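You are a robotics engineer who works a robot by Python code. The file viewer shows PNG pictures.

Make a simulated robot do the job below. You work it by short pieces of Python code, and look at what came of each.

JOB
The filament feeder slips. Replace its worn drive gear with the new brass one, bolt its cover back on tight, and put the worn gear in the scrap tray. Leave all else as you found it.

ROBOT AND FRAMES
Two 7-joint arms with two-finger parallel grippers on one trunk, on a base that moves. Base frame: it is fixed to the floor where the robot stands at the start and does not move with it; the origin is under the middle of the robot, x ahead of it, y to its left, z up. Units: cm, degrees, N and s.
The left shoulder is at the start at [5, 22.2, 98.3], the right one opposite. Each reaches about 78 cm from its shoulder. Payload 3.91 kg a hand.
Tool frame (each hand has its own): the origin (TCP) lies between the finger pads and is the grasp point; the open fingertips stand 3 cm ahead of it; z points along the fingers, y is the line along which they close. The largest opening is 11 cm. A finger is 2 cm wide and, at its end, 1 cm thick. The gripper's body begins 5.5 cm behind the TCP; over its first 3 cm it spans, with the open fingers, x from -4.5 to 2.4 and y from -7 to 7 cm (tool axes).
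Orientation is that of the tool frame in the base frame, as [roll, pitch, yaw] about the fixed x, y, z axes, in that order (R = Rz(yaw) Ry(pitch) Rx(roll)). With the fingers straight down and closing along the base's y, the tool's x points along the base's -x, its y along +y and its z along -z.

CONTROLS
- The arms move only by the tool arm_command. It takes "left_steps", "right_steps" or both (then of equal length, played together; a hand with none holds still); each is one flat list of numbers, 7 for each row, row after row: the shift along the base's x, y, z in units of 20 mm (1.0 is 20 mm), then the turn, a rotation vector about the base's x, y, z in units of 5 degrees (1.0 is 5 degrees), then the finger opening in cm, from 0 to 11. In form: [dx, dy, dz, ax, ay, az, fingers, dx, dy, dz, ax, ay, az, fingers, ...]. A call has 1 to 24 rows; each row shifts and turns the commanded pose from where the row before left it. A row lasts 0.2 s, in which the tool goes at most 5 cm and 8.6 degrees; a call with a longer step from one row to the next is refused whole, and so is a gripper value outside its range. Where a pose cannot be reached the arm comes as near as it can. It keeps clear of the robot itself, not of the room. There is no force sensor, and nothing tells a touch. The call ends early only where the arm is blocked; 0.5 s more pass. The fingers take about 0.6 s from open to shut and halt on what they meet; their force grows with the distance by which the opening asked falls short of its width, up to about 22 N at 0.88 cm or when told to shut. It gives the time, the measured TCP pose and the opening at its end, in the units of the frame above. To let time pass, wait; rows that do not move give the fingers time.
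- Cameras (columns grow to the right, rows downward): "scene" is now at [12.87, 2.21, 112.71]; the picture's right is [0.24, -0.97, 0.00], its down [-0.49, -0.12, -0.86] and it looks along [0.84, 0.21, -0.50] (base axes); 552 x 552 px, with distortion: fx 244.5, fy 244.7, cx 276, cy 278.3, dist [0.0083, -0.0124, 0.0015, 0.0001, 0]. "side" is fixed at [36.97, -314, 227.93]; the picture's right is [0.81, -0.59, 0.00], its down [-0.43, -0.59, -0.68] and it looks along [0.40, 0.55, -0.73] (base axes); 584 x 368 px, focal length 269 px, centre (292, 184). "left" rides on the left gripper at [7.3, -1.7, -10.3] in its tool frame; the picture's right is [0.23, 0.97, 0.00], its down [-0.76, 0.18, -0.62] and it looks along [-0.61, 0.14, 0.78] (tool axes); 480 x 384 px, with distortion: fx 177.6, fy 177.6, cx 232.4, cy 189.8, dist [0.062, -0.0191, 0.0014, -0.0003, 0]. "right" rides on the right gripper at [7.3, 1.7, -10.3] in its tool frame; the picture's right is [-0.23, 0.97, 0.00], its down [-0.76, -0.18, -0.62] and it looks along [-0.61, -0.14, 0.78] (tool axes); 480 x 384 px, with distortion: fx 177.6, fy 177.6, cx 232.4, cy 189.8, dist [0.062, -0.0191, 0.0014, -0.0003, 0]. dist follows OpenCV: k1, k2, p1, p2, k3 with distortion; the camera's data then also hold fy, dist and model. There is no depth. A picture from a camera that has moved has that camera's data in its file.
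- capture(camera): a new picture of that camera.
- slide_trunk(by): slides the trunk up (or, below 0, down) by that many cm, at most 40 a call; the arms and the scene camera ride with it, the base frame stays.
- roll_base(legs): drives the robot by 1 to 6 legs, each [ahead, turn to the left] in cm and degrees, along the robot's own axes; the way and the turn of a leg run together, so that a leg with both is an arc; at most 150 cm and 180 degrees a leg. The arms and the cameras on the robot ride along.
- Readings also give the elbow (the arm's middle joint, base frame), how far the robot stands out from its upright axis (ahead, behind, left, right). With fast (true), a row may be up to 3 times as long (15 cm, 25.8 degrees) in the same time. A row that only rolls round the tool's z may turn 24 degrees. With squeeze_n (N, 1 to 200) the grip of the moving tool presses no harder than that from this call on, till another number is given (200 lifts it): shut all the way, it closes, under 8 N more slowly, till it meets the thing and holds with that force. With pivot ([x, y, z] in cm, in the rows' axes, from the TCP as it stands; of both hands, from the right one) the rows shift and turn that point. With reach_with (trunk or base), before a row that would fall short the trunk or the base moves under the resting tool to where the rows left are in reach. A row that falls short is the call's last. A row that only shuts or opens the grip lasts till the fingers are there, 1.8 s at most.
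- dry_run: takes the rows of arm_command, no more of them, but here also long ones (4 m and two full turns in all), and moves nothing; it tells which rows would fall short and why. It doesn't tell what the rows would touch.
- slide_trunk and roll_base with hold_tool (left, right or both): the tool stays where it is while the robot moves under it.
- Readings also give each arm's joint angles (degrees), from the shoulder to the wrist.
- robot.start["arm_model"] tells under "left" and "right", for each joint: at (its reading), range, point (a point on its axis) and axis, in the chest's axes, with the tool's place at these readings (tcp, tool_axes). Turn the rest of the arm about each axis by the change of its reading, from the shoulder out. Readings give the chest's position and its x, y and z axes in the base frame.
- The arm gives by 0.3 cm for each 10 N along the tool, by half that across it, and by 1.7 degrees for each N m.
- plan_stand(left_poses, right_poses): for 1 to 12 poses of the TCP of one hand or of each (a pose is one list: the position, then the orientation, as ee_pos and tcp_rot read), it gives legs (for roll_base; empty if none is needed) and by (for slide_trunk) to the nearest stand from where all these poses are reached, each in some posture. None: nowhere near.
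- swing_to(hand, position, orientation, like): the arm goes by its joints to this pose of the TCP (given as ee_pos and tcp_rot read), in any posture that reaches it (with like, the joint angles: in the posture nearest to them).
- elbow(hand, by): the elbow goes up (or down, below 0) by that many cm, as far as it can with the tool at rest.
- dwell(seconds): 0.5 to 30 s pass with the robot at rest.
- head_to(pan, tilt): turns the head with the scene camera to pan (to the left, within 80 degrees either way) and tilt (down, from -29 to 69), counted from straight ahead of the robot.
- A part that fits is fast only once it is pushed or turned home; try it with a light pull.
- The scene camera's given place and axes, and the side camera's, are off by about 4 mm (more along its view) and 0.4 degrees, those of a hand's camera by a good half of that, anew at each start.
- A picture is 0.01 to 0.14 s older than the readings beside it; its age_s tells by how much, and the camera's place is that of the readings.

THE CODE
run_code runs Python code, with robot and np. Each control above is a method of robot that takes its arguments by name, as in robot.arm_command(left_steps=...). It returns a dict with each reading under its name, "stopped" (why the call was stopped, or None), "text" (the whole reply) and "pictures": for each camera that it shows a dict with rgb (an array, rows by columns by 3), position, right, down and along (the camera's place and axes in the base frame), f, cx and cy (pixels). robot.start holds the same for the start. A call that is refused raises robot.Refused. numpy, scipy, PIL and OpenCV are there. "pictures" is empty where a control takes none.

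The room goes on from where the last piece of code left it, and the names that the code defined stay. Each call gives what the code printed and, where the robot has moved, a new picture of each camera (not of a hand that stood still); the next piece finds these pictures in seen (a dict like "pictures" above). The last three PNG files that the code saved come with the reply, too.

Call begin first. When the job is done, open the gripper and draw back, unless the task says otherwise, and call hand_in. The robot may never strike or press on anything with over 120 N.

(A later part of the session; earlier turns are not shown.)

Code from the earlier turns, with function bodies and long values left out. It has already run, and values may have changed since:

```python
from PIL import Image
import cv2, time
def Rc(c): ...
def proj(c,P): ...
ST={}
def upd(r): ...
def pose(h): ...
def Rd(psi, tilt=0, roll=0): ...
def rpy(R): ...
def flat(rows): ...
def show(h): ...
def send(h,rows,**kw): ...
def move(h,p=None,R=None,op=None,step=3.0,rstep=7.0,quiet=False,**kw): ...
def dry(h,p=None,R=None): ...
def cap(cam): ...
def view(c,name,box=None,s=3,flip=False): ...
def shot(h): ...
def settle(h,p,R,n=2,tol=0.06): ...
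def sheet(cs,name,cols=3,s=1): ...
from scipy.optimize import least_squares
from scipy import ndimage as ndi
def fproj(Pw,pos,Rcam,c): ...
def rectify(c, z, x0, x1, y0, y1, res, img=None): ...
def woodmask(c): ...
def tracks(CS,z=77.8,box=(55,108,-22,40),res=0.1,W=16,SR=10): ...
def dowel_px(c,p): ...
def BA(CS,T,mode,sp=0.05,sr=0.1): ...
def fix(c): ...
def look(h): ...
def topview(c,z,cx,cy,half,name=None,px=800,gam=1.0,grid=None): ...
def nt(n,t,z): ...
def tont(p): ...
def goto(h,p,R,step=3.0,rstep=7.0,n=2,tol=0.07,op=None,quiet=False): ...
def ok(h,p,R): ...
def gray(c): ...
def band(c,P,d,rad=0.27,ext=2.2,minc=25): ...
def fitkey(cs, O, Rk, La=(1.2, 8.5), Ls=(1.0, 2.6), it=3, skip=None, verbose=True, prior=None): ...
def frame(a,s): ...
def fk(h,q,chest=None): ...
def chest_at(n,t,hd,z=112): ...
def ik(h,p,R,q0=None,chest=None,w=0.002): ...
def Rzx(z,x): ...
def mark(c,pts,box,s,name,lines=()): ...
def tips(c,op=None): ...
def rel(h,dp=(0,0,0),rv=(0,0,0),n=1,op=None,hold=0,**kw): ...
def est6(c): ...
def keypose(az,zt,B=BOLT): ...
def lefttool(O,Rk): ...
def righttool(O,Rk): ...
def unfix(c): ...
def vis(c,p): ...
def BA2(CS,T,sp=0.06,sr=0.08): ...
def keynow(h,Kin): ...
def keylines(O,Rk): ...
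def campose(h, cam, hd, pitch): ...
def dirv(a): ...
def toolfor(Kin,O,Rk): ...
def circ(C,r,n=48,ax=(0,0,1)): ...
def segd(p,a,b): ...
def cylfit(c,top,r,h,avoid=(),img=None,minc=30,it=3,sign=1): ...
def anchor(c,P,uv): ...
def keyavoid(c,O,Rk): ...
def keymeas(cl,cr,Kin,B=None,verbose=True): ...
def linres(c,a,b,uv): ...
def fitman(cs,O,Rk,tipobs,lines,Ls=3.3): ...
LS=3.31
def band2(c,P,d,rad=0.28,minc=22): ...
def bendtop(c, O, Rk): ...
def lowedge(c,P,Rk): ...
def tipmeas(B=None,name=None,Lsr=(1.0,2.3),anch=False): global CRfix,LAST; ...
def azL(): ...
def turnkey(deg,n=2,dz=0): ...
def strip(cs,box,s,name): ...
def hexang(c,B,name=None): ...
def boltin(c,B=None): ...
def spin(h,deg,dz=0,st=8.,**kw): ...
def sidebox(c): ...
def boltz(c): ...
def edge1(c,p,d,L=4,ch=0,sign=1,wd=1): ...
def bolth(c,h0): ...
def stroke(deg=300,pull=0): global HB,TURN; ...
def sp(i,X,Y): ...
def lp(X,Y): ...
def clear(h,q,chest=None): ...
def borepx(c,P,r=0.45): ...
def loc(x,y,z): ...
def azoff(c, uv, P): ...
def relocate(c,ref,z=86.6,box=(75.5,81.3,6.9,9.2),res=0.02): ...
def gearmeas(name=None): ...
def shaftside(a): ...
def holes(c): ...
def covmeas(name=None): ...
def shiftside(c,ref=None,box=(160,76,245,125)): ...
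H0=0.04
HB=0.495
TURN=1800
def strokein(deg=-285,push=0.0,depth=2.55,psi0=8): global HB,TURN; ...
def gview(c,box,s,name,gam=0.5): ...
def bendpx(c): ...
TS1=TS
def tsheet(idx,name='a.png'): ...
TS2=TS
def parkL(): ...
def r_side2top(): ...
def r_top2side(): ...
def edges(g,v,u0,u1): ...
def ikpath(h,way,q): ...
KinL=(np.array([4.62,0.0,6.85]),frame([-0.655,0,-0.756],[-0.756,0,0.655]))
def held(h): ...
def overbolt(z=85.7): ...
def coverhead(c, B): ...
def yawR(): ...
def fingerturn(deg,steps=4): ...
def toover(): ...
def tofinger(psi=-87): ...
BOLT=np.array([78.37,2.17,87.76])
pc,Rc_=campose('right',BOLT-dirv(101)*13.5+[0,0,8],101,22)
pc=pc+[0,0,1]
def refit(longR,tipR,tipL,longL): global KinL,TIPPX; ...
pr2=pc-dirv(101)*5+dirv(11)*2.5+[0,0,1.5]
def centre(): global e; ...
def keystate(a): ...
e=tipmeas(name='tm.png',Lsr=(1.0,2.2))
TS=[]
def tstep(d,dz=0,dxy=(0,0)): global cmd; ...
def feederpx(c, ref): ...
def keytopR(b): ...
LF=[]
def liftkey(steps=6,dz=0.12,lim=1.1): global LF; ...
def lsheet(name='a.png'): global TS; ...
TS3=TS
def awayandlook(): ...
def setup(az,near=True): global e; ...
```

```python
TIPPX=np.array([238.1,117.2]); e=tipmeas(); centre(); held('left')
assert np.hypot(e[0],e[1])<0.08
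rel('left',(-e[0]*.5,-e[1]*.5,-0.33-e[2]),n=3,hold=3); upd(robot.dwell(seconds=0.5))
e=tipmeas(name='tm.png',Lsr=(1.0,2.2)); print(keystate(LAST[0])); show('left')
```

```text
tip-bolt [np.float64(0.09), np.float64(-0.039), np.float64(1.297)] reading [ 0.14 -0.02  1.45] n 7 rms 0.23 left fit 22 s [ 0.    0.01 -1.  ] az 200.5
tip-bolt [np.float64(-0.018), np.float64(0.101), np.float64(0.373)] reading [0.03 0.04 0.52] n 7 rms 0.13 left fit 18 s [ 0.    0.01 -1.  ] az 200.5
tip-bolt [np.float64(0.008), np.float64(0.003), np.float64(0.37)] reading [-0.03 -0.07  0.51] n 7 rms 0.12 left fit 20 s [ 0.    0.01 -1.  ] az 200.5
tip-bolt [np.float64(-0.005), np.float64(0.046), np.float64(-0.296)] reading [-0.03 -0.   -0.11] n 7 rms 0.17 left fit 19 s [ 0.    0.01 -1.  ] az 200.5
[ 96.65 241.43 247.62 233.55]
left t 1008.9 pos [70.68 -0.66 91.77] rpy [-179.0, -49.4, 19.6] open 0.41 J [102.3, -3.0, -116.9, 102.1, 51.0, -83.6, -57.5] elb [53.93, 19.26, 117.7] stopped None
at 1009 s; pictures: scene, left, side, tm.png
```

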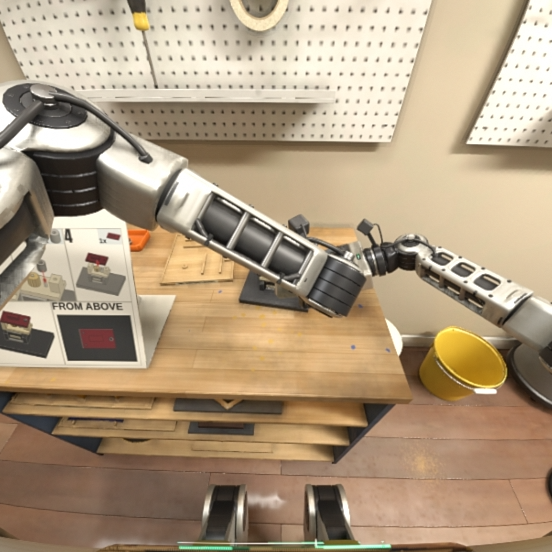

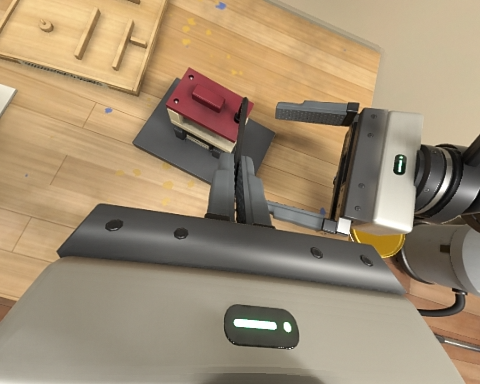

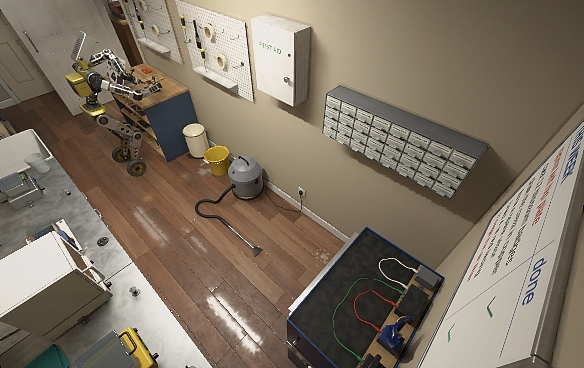

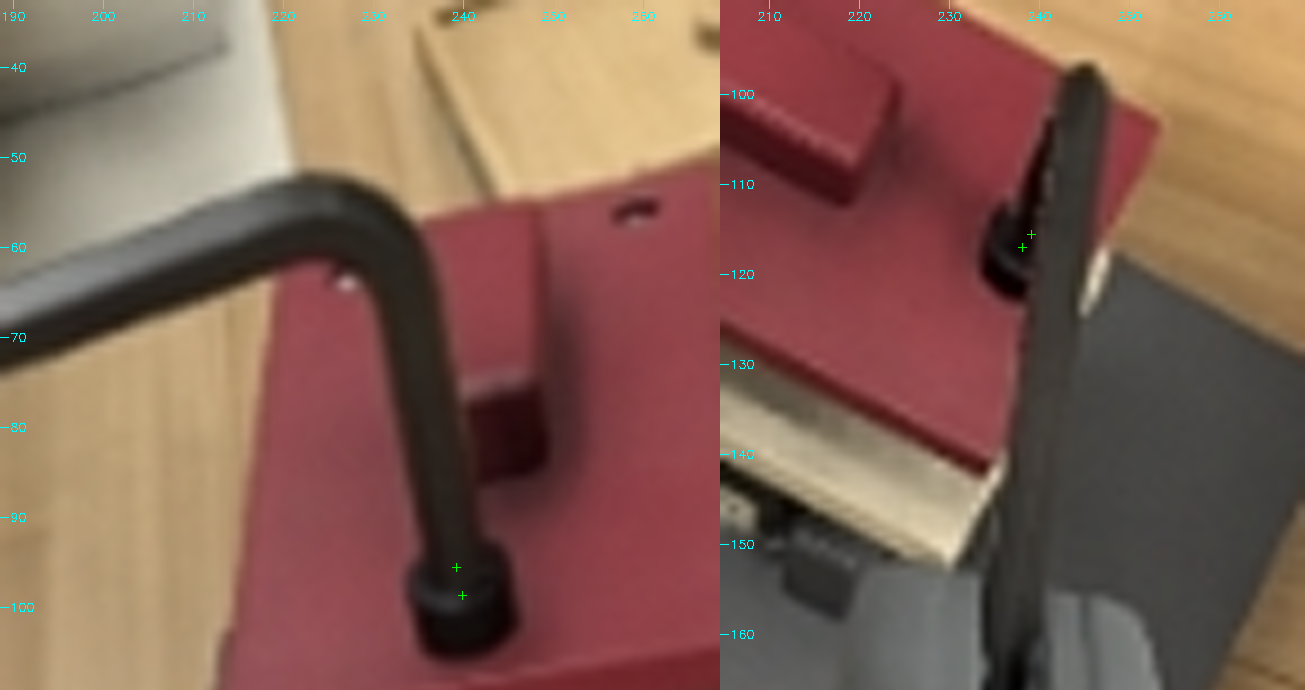

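```python
def benchrot(c,ref,box=(86,97,3,20),res=0.06):
    def f(k):
        im=rectify(k,78.0,*box,res)[0].astype(np.float32); g=im[...,0]-0.3*im[...,2]; g=im.mean(2)
        return cv2.GaussianBlur(g,(0,0),1.5)-cv2.GaussianBlur(g,(0,0),10)
    A,B=f(ref),f(c); W=np.eye(2,3,dtype=np.float32); M=np.zeros(A.shape,np.uint8); M[12:-12,12:-12]=1
    cc,W=cv2.findTransformECC(A,B,W,cv2.MOTION_EUCLIDEAN,(3,100,1e-6),M,3)
    return np.degrees(np.arctan2(W[1,0],W[0,0])),cc
for T,a0,nm in ((TS3,218.22,'bite3'),(TS1,224.69,'bite1'),(TS2,165.05,'bite2')):
    print(nm); acc=0
    for i,t in enumerate(T):
        try: r,cc=benchrot(t[2],T[0][2])
        except Exception: r,cc=np.nan,0
        print('  %.1f raw %+.2f rot %+.2f cc %.2f  -> %+.2f / %+.2f'%(a0+t[0],t[1]-a0-t[0],r,cc,t[1]-a0-t[0]+r,t[1]-a0-t[0]-r))
Image.fromarray(rectify(LAST[0],78.0,86,97,3,20,0.03)[0]).save('a.png')
```

```text
bite3
  215.2 raw +0.15 rot +0.00 cc 1.00  -> +0.15 / +0.15
  212.2 raw -0.10 rot -0.17 cc 0.95  -> -0.27 / +0.08
  209.2 raw +0.27 rot -0.15 cc 0.91  -> +0.12 / +0.42
  206.2 raw +0.80 rot +0.09 cc 0.80  -> +0.90 / +0.71
  204.7 raw +0.18 rot -0.14 cc 0.81  -> +0.04 / +0.31
  203.2 raw -0.15 rot +nan cc 0.00  -> +nan / +nan
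  201.7 raw +0.50 rot -0.59 cc 0.75  -> -0.09 / +1.09
  200.2 raw -0.12 rot +nan cc 0.00  -> +nan / +nan
  198.7 raw -0.20 rot -0.29 cc 0.76  -> -0.49 / +0.09
  197.2 raw +0.08 rot +nan cc 0.00  -> +nan / +nan
  195.7 raw -0.32 rot +nan cc 0.00  -> +nan / +nan
  194.2 raw +0.05 rot +0.08 cc 0.88  -> +0.14 / -0.03
  192.7 raw +0.00 rot +0.11 cc 0.89  -> +0.11 / -0.10
  191.2 raw -0.20 rot +nan cc 0.00  -> +nan / +nan
  193.7 raw -0.05 rot +nan cc 0.00  -> +nan / +nan
  196.2 raw -0.33 rot +nan cc 0.00  -> +nan / +nan
bite1
  220.7 raw -0.13 rot +0.00 cc 1.00  -> -0.13 / -0.13
  216.7 raw -0.06 rot -0.27 cc 0.93  -> -0.33 / +0.22
  212.7 raw -0.21 rot +nan cc 0.00  -> +nan / +nan
  208.7 raw +0.14 rot -1.07 cc 0.70  -> -0.92 / +1.21
  204.7 raw -0.18 rot +nan cc 0.00  -> +nan / +nan
  200.7 raw +0.07 rot +nan cc 0.00  -> +nan / +nan
  196.7 raw +0.22 rot +nan cc 0.00  -> +nan / +nan
  192.7 raw -0.16 rot -0.55 cc 0.69  -> -0.70 / +0.39
  188.7 raw -0.16 rot +nan cc 0.00  -> +nan / +nan
  184.7 raw +0.04 rot +nan cc 0.00  -> +nan / +nan
  181.7 raw -0.36 rot -0.77 cc 0.65  -> -1.12 / +0.41
  178.7 raw -0.08 rot -0.78 cc 0.67  -> -0.86 / +0.70
  175.7 raw -0.03 rot -0.28 cc 0.69  -> -0.31 / +0.25
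  172.7 raw +0.09 rot -0.18 cc 0.68  -> -0.09 / +0.27
  169.7 raw +0.29 rot -0.09 cc 0.67  -> +0.21 / +0.38
  166.7 raw +0.37 rot +0.75 cc 0.58  -> +1.12 / -0.38
  163.7 raw +0.39 rot +0.25 cc 0.55  -> +0.64 / +0.15
  160.7 raw +0.59 rot +nan cc 0.00  -> +nan / +nan
  157.7 raw +0.57 rot +nan cc 0.00  -> +nan / +nan
  160.2 raw +0.07 rot +nan cc 0.00  -> +nan / +nan
  162.7 raw -0.18 rot +1.37 cc 0.53  -> +1.18 / -1.55
bite2
  162.6 raw -0.19 rot +0.00 cc 1.00  -> -0.19 / -0.19
  160.1 raw -0.01 rot +1.15 cc 0.85  -> +1.14 / -1.17
  157.6 raw +0.01 rot +1.69 cc 0.76  -> +1.69 / -1.68
  155.1 raw -0.38 rot +nan cc 0.00  -> +nan / +nan
  152.6 raw -0.03 rot -0.92 cc 0.38  -> -0.95 / +0.89
  150.1 raw +0.19 rot -0.80 cc 0.42  -> -0.61 / +0.99
  147.6 raw -0.18 rot -0.50 cc 0.54  -> -0.68 / +0.32
  145.1 raw +0.24 rot -0.40 cc 0.61  -> -0.16 / +0.64
  142.6 raw -0.01 rot -0.33 cc 0.60  -> -0.34 / +0.32
  140.1 raw +0.14 rot -0.31 cc 0.60  -> -0.17 / +0.46
  142.6 raw +0.09 rot -0.35 cc 0.62  -> -0.26 / +0.44
at 1009 s; pictures: a.png
```

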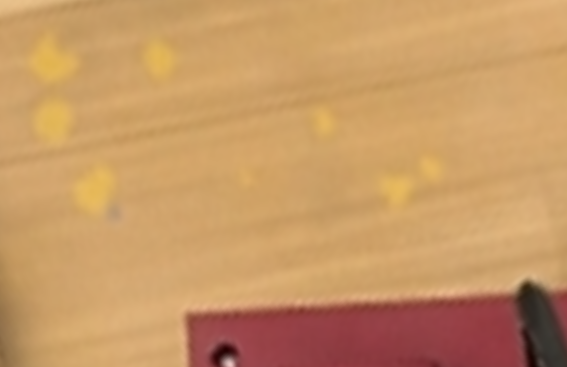

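```python
def keystate(a):
    g=np.log(a['rgb'][...,0].astype(float)+25)
    s=np.arange(89,104,.05); pr=np.mean([ndi.map_coordinates(g,[s,np.full_like(s,u_)],order=3) for u_ in(244.2,244.8,245.4)],0); top=s[np.argmin(np.gradient(pr))]
    L_=np.mean([edges(g,top+dv,238.5,243.5)[0] for dv in (3,4,5)]); R_=np.mean([edges(g,top+dv,245,248.4)[1] for dv in (3,4,5,6)])
    s=np.arange(228,239,.05); pr=np.mean([ndi.map_coordinates(g,[np.full_like(s,v),s],order=3) for v in (116,117,118)],0); bl=s[np.argmin(np.gradient(pr))]
    return np.round([top,L_,R_,bl],2)
print(keystate(LAST[0]))
TS=[]; az0=200.55; cmd=0
def turnto(azend,st=2.0,lim=0.9):
    while az0+cmd>azend+0.1:
        tstep(-st,dz=-0.04 if not TS else 0)
        lag=[t[1]-az0-t[0] for t in TS[-2:]]
        if lag[-1]>lim or (len(lag)>1 and min(lag)>lim*.55): print('load'); break
turnto(172.5); print(feederpx(TS[-1][3],TS[0][3])); tsheet(range(len(TS)-6,len(TS)))
```

```text
[ 96.65 242.   247.61 233.55]
az 198.6 lag -0.02 tip [ 0.04 -0.04 -0.2 ] open 0.41 top/edges/bolt [ 96.65 242.12 247.61 233.65] None
az 196.6 lag +0.25 tip [-0.01 -0.   -0.13] open 0.41 top/edges/bolt [ 96.6  241.7  247.59 233.55] None
az 194.6 lag +0.45 tip [ 0.01 -0.11 -0.17] open 0.41 top/edges/bolt [ 96.6  241.92 247.58 233.6 ] None
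az 192.6 lag +0.45 tip [ 0.06 -0.   -0.24] open 0.41 top/edges/bolt [ 96.55 241.17 247.5  233.45] None
az 190.6 lag +0.35 tip [-0.03 -0.1  -0.11] open 0.41 top/edges/bolt [ 96.55 241.13 247.48 233.6 ] None
az 188.6 lag +0.73 tip [-0.1   0.06 -0.07] open 0.41 top/edges/bolt [ 96.55 240.92 247.36 233.5 ] None
az 186.6 lag +0.83 tip [ 0.07 -0.02 -0.2 ] open 0.41 top/edges/bolt [ 96.55 240.95 247.96 233.45] None
load
[[0.4, -0.9], None, [0.1, -0.1], [-0.2, -0.2]]
at 1017 s; pictures: scene, left, side, a.png
```

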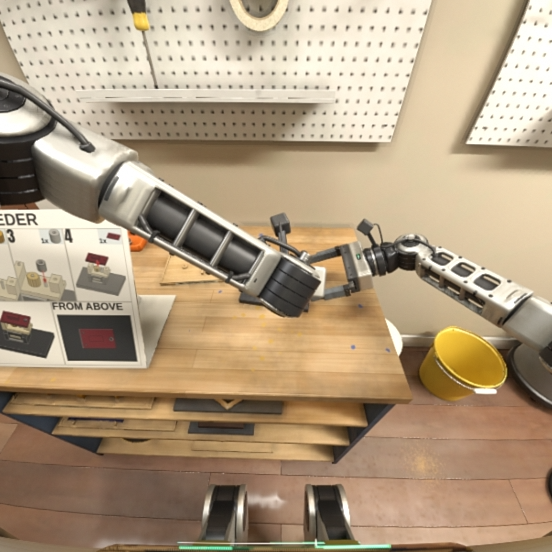

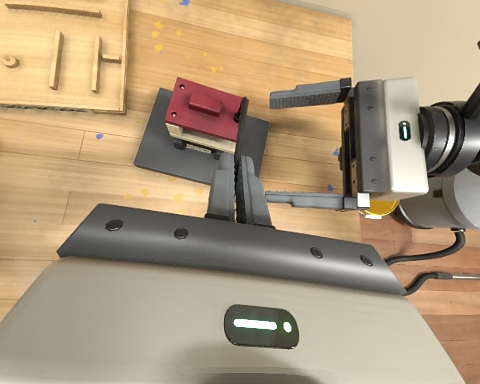

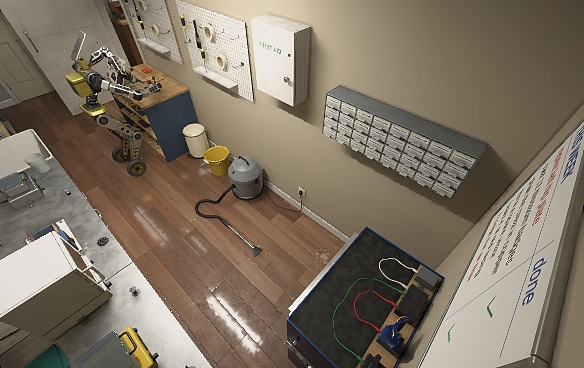

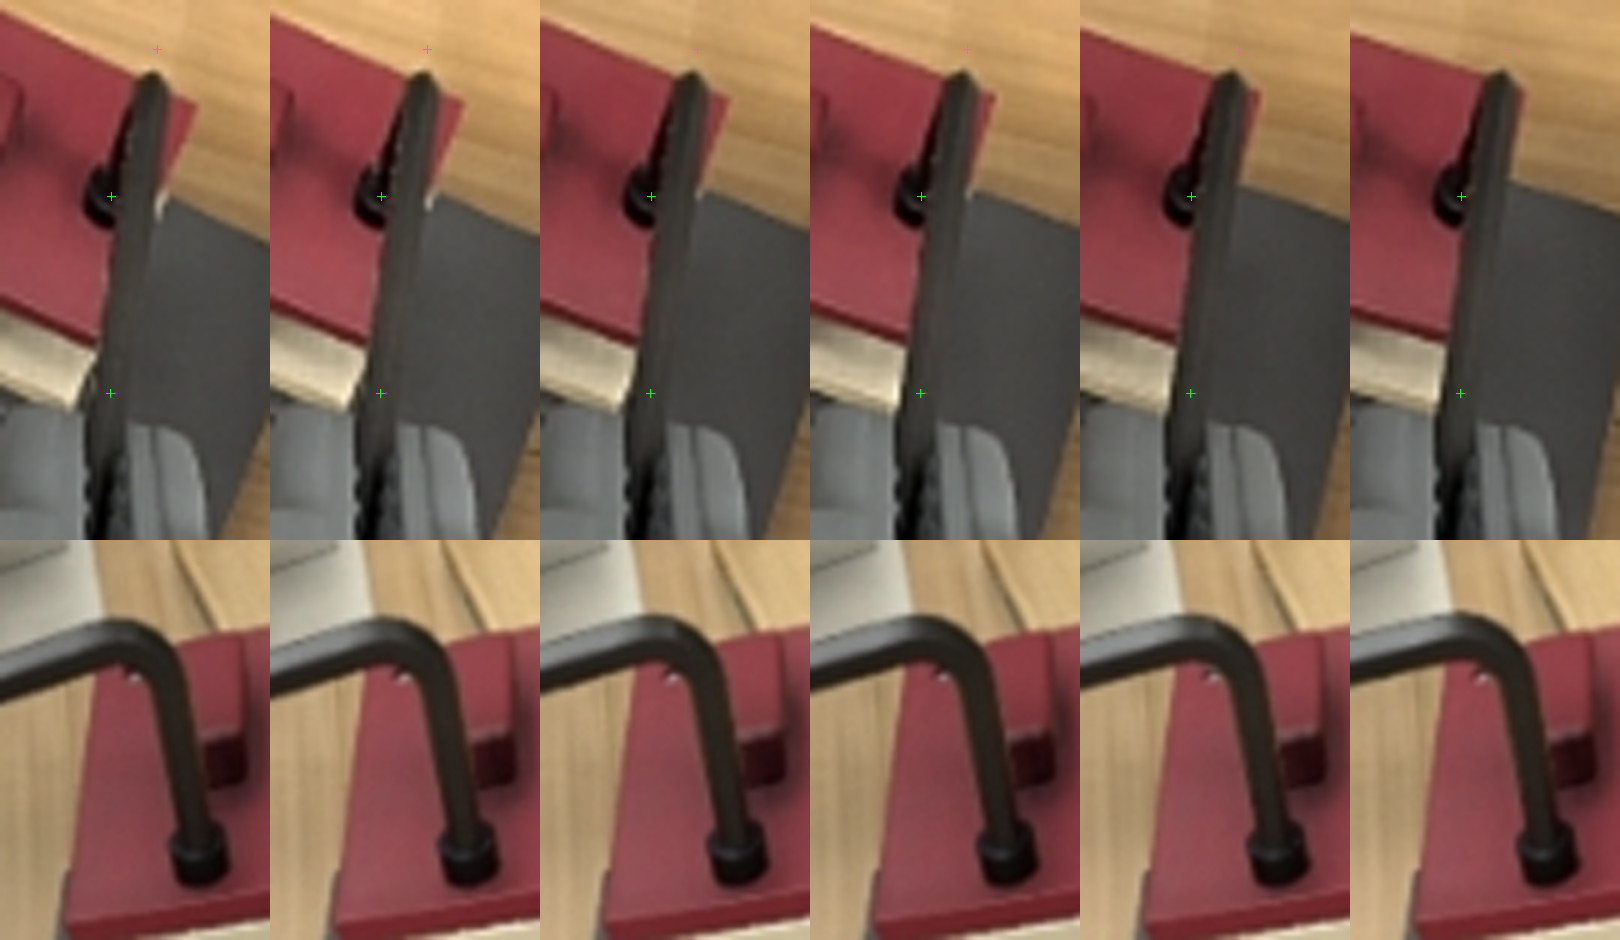

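```python
az0+=0.3
for i in range(7):
    tstep(-2)
    if TS[-1][1]-az0-cmd>1.1: break
print(feederpx(TS[-1][3],TS[0][3]),[round(coverhead(t[2],BOLT),1) for t in TS]); tsheet(range(len(TS)-6,len(TS)))
```

```text
az 184.9 lag +0.40 tip [-0.04 -0.1  -0.18] open 0.41 top/edges/bolt [ 96.55 241.13 247.58 233.55] None
az 182.9 lag -0.23 tip [-0.05 -0.01 -0.16] open 0.41 top/edges/bolt [ 96.6  241.08 247.54 233.5 ] None
az 180.9 lag +0.17 tip [ 0.03 -0.08 -0.16] open 0.41 top/edges/bolt [ 96.55 240.95 247.46 233.4 ] None
az 178.9 lag +0.50 tip [ 0.05  0.01 -0.22] open 0.41 top/edges/bolt [ 96.55 241.13 247.5  233.5 ] None
az 176.9 lag +0.07 tip [-0.09  0.   -0.19] open 0.41 top/edges/bolt [ 96.55 241.05 247.51 233.5 ] None
az 174.9 lag +0.23 tip [-0.12  0.02 -0.23] open 0.41 top/edges/bolt [ 96.5  241.   247.51 233.6 ] None
az 172.9 lag -0.05 tip [-0.13 -0.01 -0.21] open 0.41 top/edges/bolt [ 96.5  241.02 247.53 233.6 ] None
[[0.3, -1.0], None, [0.4, -0.2], [-0.2, -0.2]] [np.float64(3.2), np.float64(3.5), np.float64(3.4), np.float64(3.6), np.float64(3.3), np.float64(3.7), np.float64(3.4), np.float64(4.0), np.float64(3.7), np.float64(3.9), np.float64(4.3), np.float64(3.9), np.float64(3.9), np.float64(3.7)]
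at 1025 s; pictures: scene, left, side, a.png
```

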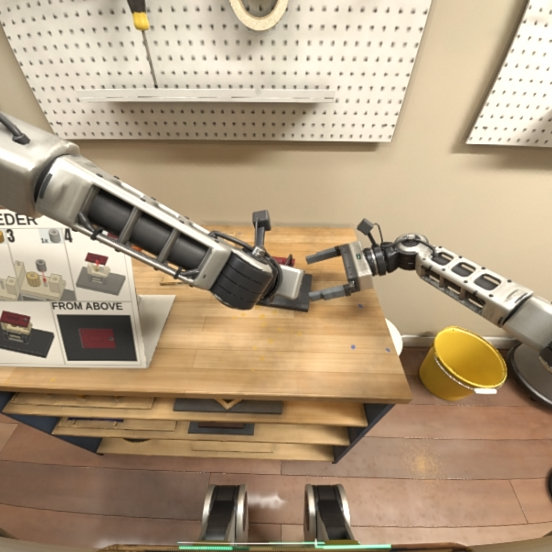

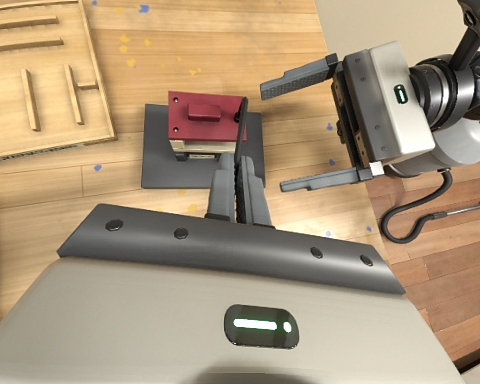

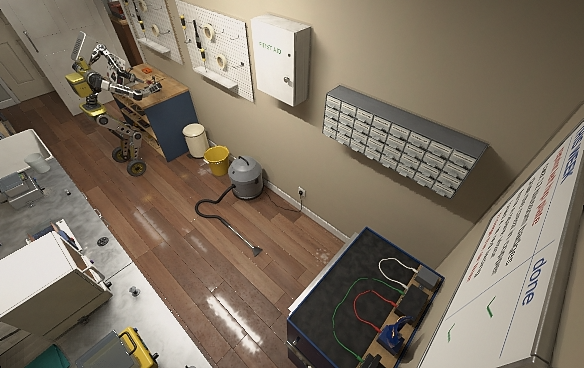

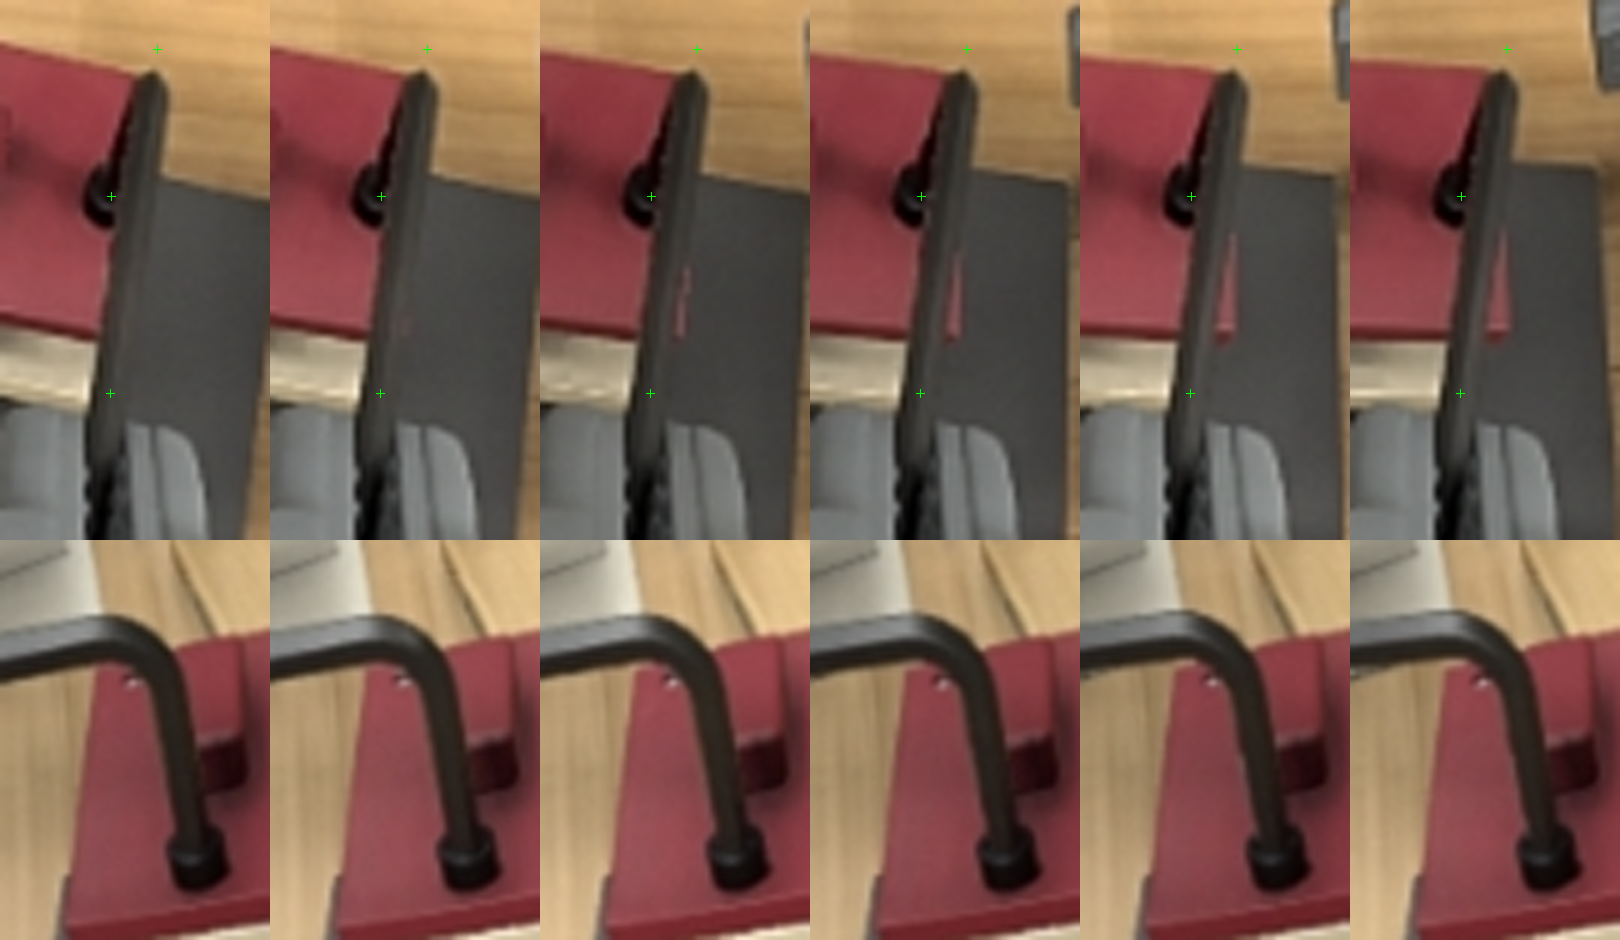

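```python
for i in range(10):
    tstep(-2)
    lag=[t[1]-az0-t[0] for t in TS[-2:]]
    if lag[-1]>1.0 or min(lag)>0.6: break
print(feederpx(TS[-1][3],TS[0][3]),[round(float(coverhead(t[2],BOLT)),1) for t in TS[-10:]]); tsheet(range(len(TS)-6,len(TS))); show('left'); print(clear('left',ST['left_joint angles']))
```

```text
az 170.9 lag +0.38 tip [-0.04 -0.07 -0.2 ] open 0.41 top/edges/bolt [ 96.55 241.2  247.55 233.95] None
az 168.9 lag +0.10 tip [-0.02 -0.01 -0.21] open 0.41 top/edges/bolt [ 96.55 241.22 247.54 233.65] None
az 166.9 lag +0.15 tip [ 0.03 -0.1  -0.27] open 0.41 top/edges/bolt [ 96.55 241.27 247.58 233.65] None
az 164.9 lag +0.10 tip [-0.08  0.   -0.29] open 0.41 top/edges/bolt [ 96.55 241.55 247.54 233.75] None
az 162.9 lag -0.02 tip [-0.07 -0.04 -0.08] open 0.41 top/edges/bolt [ 96.5  241.37 247.5  233.65] None
az 160.9 lag +0.00 tip [-0.05  0.02 -0.12] open 0.41 top/edges/bolt [ 96.55 241.15 247.54 233.8 ] None
az 158.9 lag +0.35 tip [-0.01 -0.08 -0.15] open 0.41 top/edges/bolt [ 96.55 241.03 247.51 233.65] None
az 156.9 lag +0.17 tip [ 0.    0.1  -0.19] open 0.41 top/edges/bolt [ 96.5  241.4  247.55 233.55] None
az 154.9 lag -0.05 tip [-0.04 -0.08 -0.24] open 0.41 top/edges/bolt [ 96.5  241.1  246.9  233.55] None
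az 152.9 lag +0.20 tip [-0.11 -0.01 -0.22] open 0.41 top/edges/bolt [ 96.5  241.63 246.23 233.5 ] None
[[-0.0, 0.6], None, [0.4, -0.2], [-0.3, -0.2]] [3.8, 3.9, 4.5, 4.2, 4.1, 4.2, 4.0, 4.1, 4.1, 4.1]
left t 1035.6 pos [71.01  5.9  91.67] rpy [-179.2, -49.3, -27.7] open 0.41 J [110.9, 25.9, -131.7, 115.8, 25.3, -32.5, -84.4] elb [47.89, 33.12, 121.05] stopped None
[np.float64(25.0), np.float64(16.6), np.float64(17.9)]
at 1036 s; pictures: scene, left, side, a.png
```

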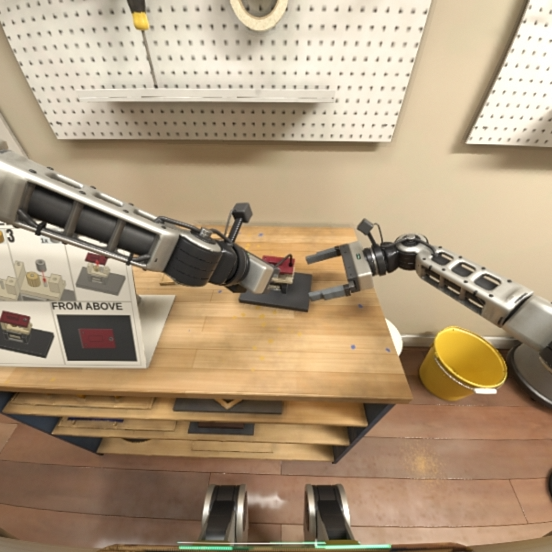

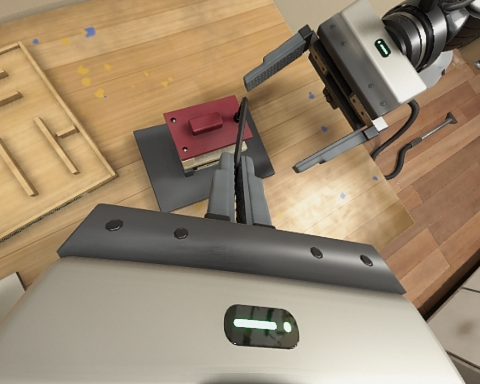

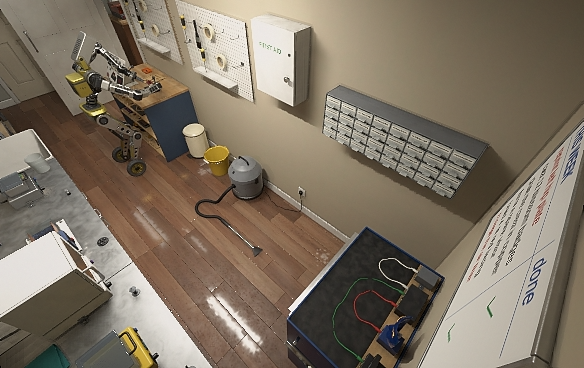

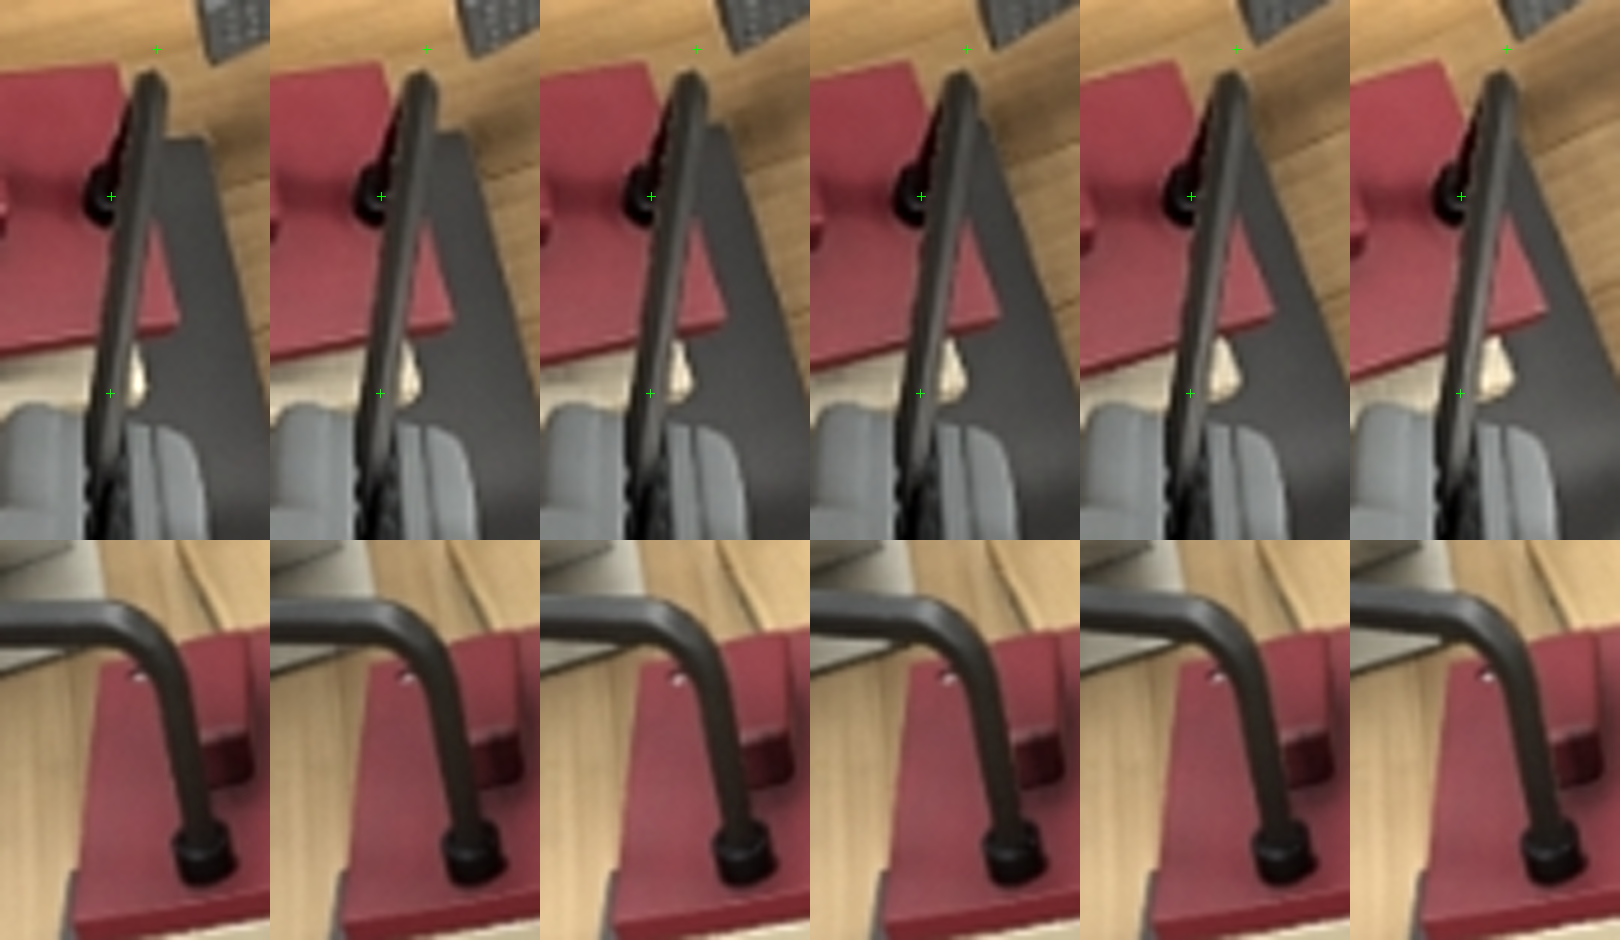

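```python
TS4=TS
tstep(3); tstep(3)
okk=liftkey(); lsheet('b.png')
print(H0,HB,TURN)
```

```text
az 155.9 lag -0.13 tip [ 0.05  0.11 -0.23] open 0.41 top/edges/bolt [ 96.55 242.03 246.83 234.35] None
az 158.9 lag +0.00 tip [-0.04 -0.07 -0.3 ] open 0.41 top/edges/bolt [ 96.5  241.93 247.65 234.4 ] None
start [ 96.5  241.95 247.64 234.4 ] 49.34
lift 0.12 z 91.69 [ 96.5  242.18 247.76 234.3 ] 52.29 0.4
lift 0.24 z 91.77 [ 96.6  241.82 247.6  234.35] 50.33 0.41
lift 0.36 z 91.91 [ 97.65 241.47 247.41 234.35] 57.25 0.41
key lags: stop
0.04 -0.008 -190
at 1041 s; pictures: scene, left, side, b.png
```

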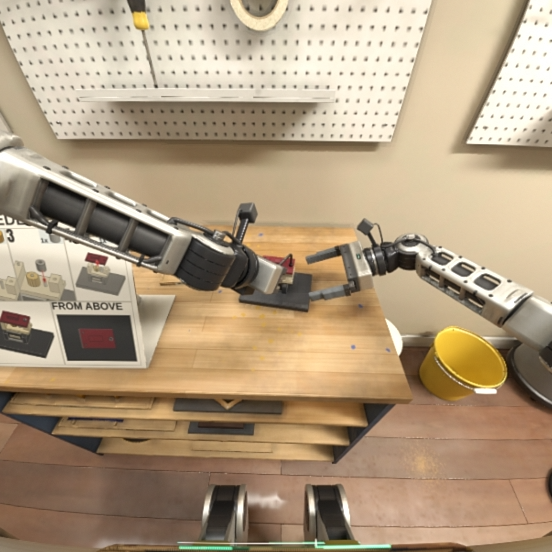

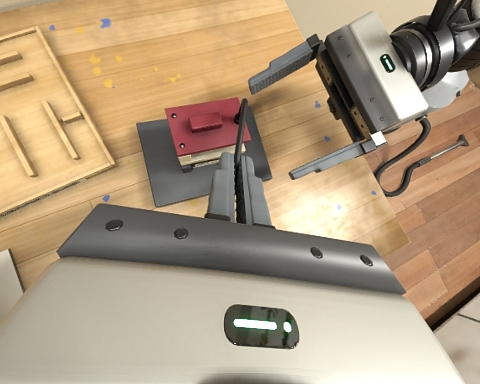

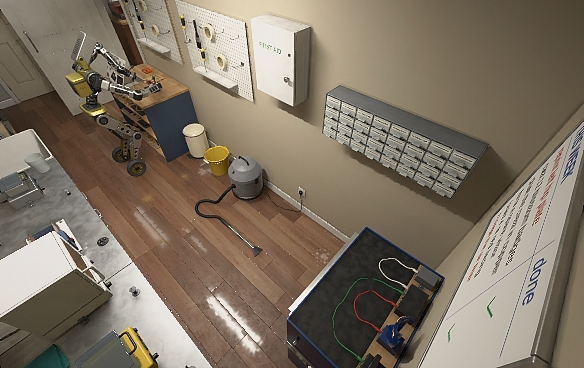

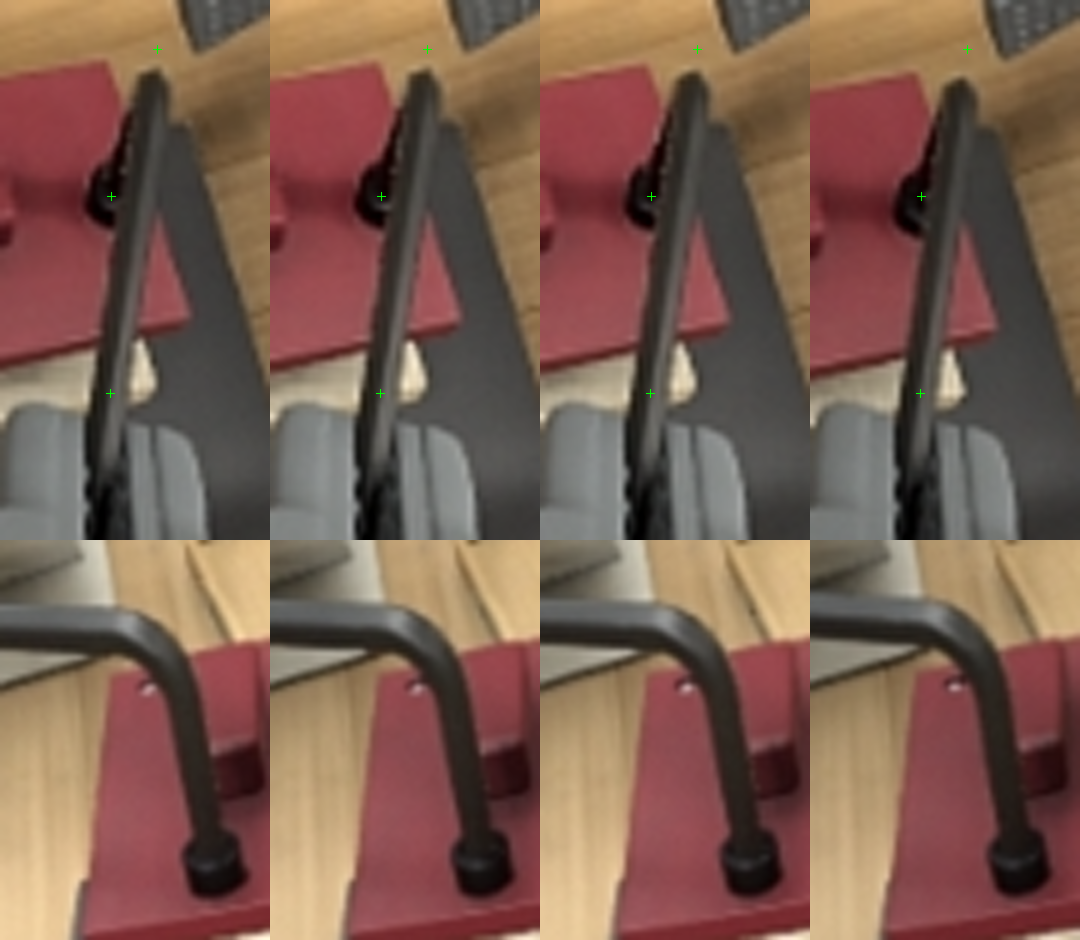

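```python
def leverdirs():
    a=np.radians(azL()); f=-np.array([np.cos(a),np.sin(a),0]); r=np.array([f[1],-f[0],0]); return f,r
def keyz():
    # tip height from the right picture alone, the tip taken to be on the bolt's axis
    b=look('right'); g=cylfit(b,BOLT,0.5,0.6,keyavoid(b,*keynow('left',KinL))); b=anchor(b,BOLT,g[0]); O,Rk=keynow('left',KinL); O=np.array([BOLT[0],BOLT[1],O[2]])
    lo=[lowedge(b,O+l*Rk[:,0],Rk) for l in (1.2,1.5,1.8)]
    vd=O-b['position']; up=np.cross(vd,Rk[:,0]); up/=np.linalg.norm(up); up*=np.sign(up@Rk[:,1])
    s=least_squares(lambda x:[linres(b,O+[0,0,x[0]]+.27*up,O+[0,0,x[0]]+.27*up+6*Rk[:,0],uv) for uv in lo],[0.]); return round(O[2]+s.x[0]-LS-BOLT[2],3)
print('z',keyz())
f,r=leverdirs(); rel('left',f*0.08+r*0.06+[0,0,-0.08],n=1,hold=3); print(keystate(look('left')),keyz())
for d in (2.5,-3,2.5): tstep(d); print('   z',keyz())
```

```text
z -0.2
[ 97.7  241.   247.29 234.4 ] -0.202
az 161.4 lag +0.13 tip [ 0.09 -0.14 -0.01] open 0.41 top/edges/bolt [ 98.   240.62 246.96 233.35] None
   z -0.234
az 158.4 lag +0.40 tip [ 0.05 -0.06  0.03] open 0.41 top/edges/bolt [ 97.8  240.85 246.78 233.6 ] None
   z -0.193
az 160.9 lag +0.03 tip [-0.   -0.07  0.1 ] open 0.41 top/edges/bolt [ 97.9  241.48 247.14 233.75] None
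   z -0.2
at 1045 s; pictures: scene, left, side
```

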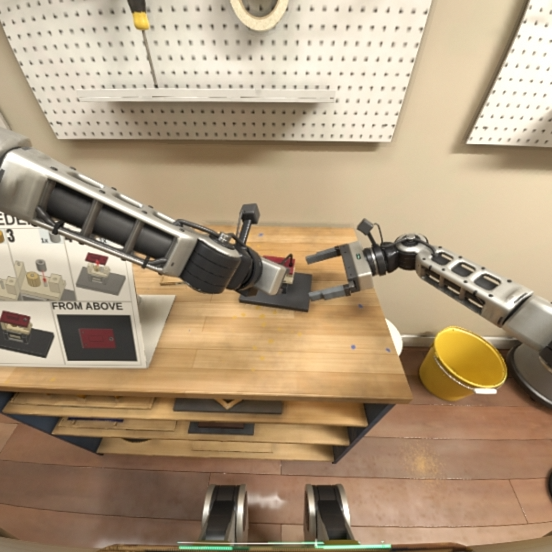

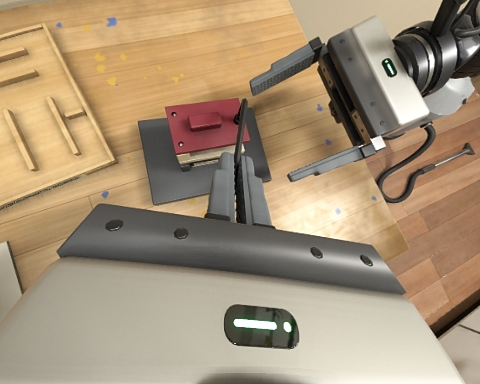

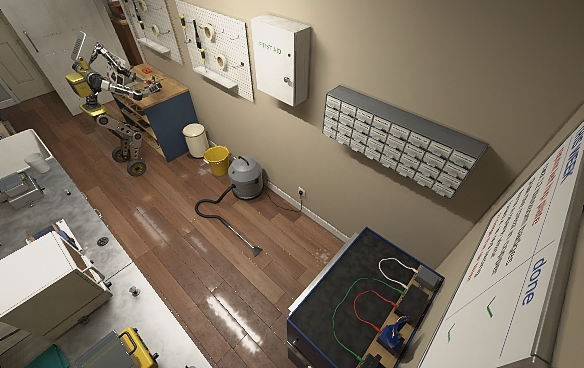

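```python
show('left')
def liftkey2(steps=6,dz=0.1,fwd=0.02,lim=1.0):
    global LF
    a,b=look('left'),look('right'); t0=keystate(a)[0]; LF=[(0,0,a,b)]; print('start',keystate(a),keyz())
    for i in range(steps):
        f,r=leverdirs(); rel('left',f*fwd+[0,0,dz],n=1,hold=3); a,b=look('left'),look('right'); LF.append((0,0,a,b)); ks=keystate(a); z=keyz()
        print('lift %.2f'%(dz*(i+1)),'hand z',pose('left')[0][2],ks,'tip z',z,ST['left_opening'])
        if ks[0]-t0>lim: print('key lags: stop'); return False
        if z>0.25: return True
    return z>0.1
okk=liftkey2(); print(okk); lsheet('b.png')
```

```text
left t 1044.7 pos [70.69  4.79 92.04] rpy [-178.9, -49.0, -20.1] open 0.41 J [110.4, 21.9, -128.9, 117.3, 29.3, -43.2, -79.6] elb [48.65, 31.46, 121.02] stopped None
start [ 97.85 241.47 247.13 233.7 ] -0.202
lift 0.10 hand z 92.01 [ 98.05 240.92 247.19 233.55] tip z -0.204 0.41
lift 0.20 hand z 92.18 [ 98.8  240.87 246.99 233.85] tip z -0.181 0.41
lift 0.30 hand z 92.07 [ 99.7  241.25 246.7  236.8 ] tip z -0.164 0.41
key lags: stop
False
at 1047 s; pictures: scene, side, b.png
```

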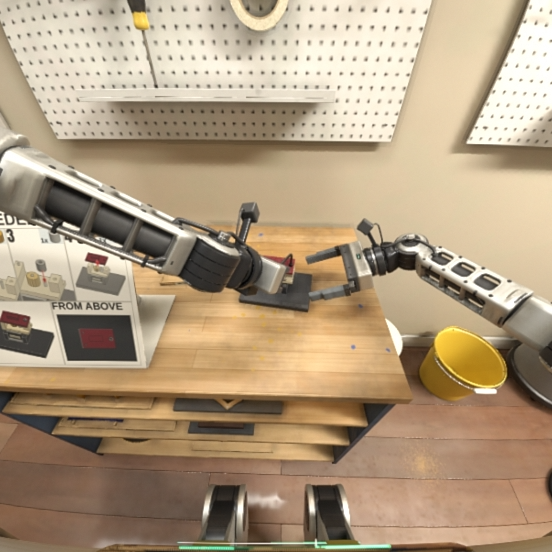

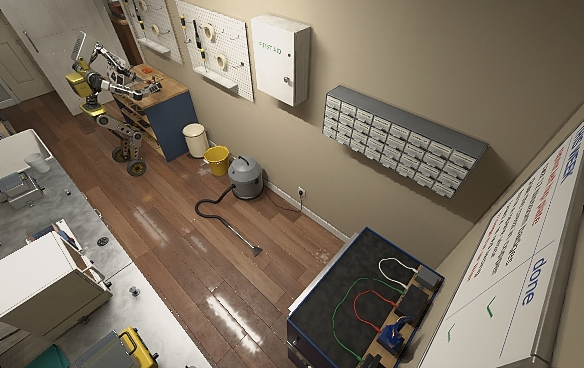

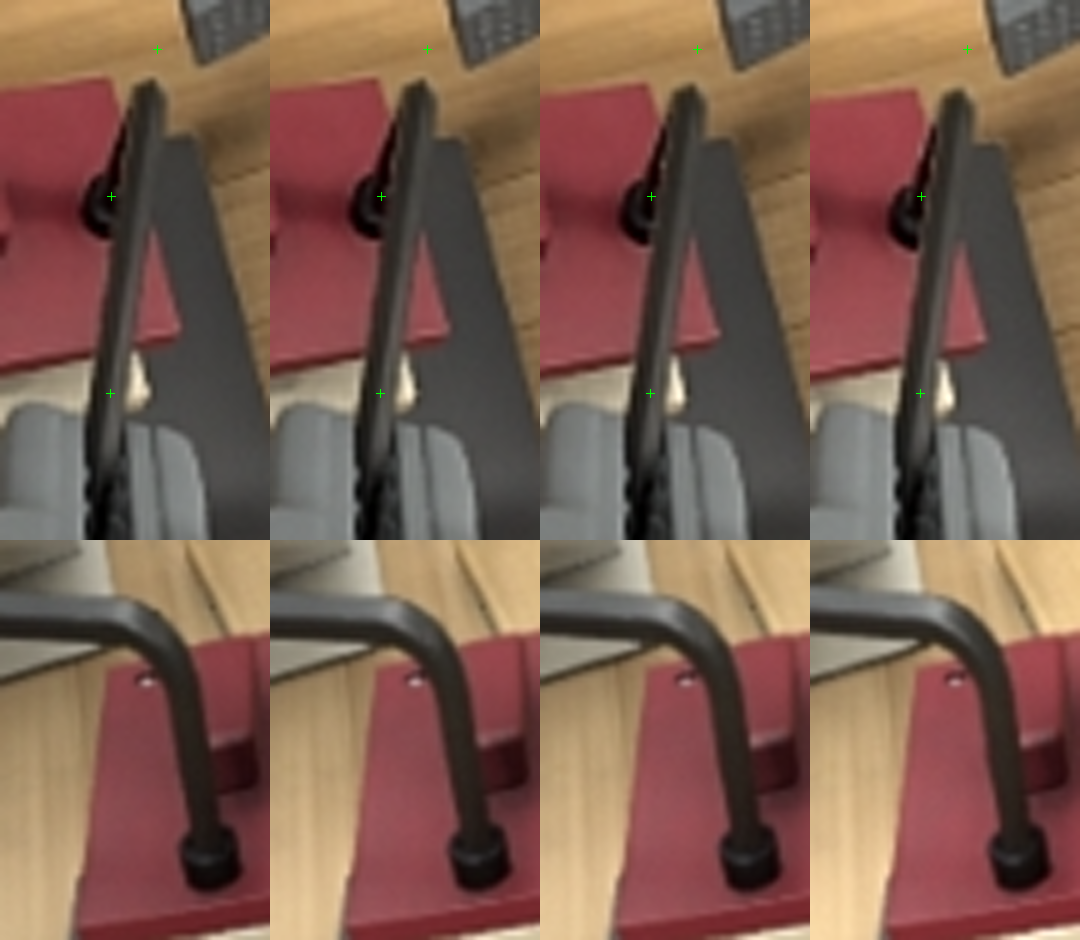

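```python
for i in range(7):
    f,r=leverdirs(); rel('left',-f*0.025+[0,0,-0.12],n=1,hold=3); ks=keystate(look('left')); print(pose('left')[0][2],ks,keyz(),ST['left_opening'])
    if ks[0]<96.9: break
LF=[(0,0,look('left'),look('right'))]; lsheet('b.png')
```

```text
92.05 [ 99.65 240.48 246.69 236.9 ] -0.168 0.41
92.11 [ 99.75 240.75 246.69 236.8 ] -0.168 0.41
92.0 [ 98.6  240.95 247.19 233.65] -0.21 0.41
91.95 [ 98.4  241.13 247.39 233.65] -0.223 0.41
91.61 [ 97.45 241.57 247.58 234.4 ] -0.278 0.41
91.57 [ 96.75 241.45 247.59 234.35] -0.281 0.41
at 1053 s; pictures: scene, left, side, b.png
```

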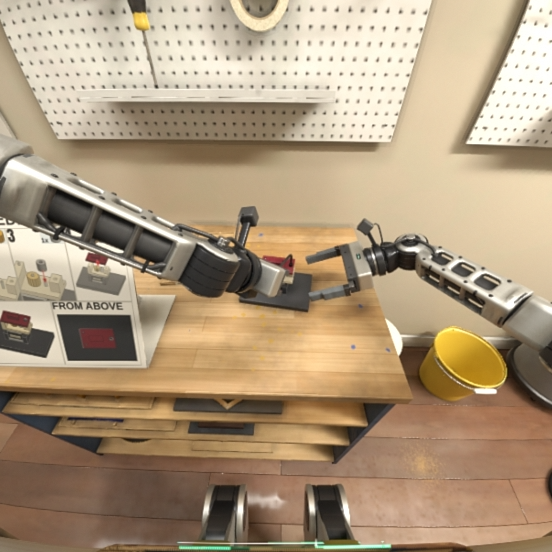

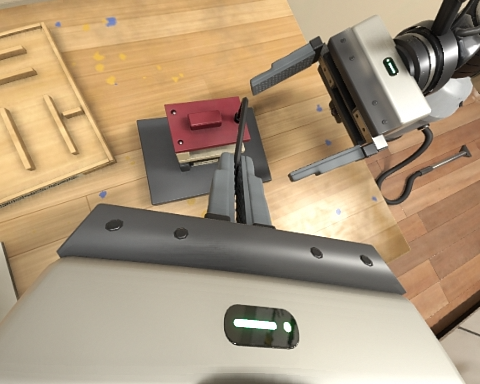

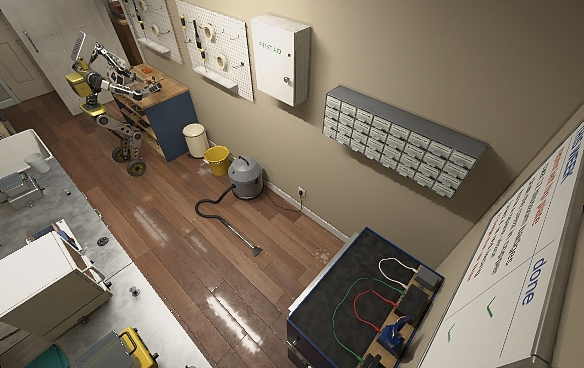

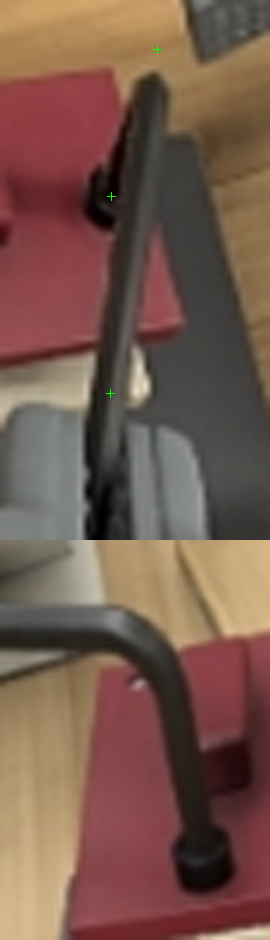

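```python
def zc():
    ks=keystate(look('left')); return round(keyz()-0.04*(ks[0]-96.6),3),ks
for i in range(3): rel('left',(0,0,0.11),n=1,hold=3); print(pose('left')[0][2],zc())
for i in range(12):
    z,ks=zc()
    if z>-0.2: print('free'); break
    tstep(2,dz=0.04 if ks[0]<97.6 else 0); print('    z',zc()[0])
```

```text
91.58 (np.float64(-0.283), array([ 96.65, 241.73, 247.59, 234.1 ]))
91.61 (np.float64(-0.277), array([ 96.65, 241.48, 247.58, 234.05]))
91.87 (np.float64(-0.286), array([ 96.65, 241.77, 247.59, 234.05]))
az 162.9 lag +0.28 tip [-0.03 -0.11 -0.08] open 0.41 top/edges/bolt [ 96.7  241.42 247.56 233.45] None
    z -0.198
free
at 1057 s; pictures: scene, left, side
```

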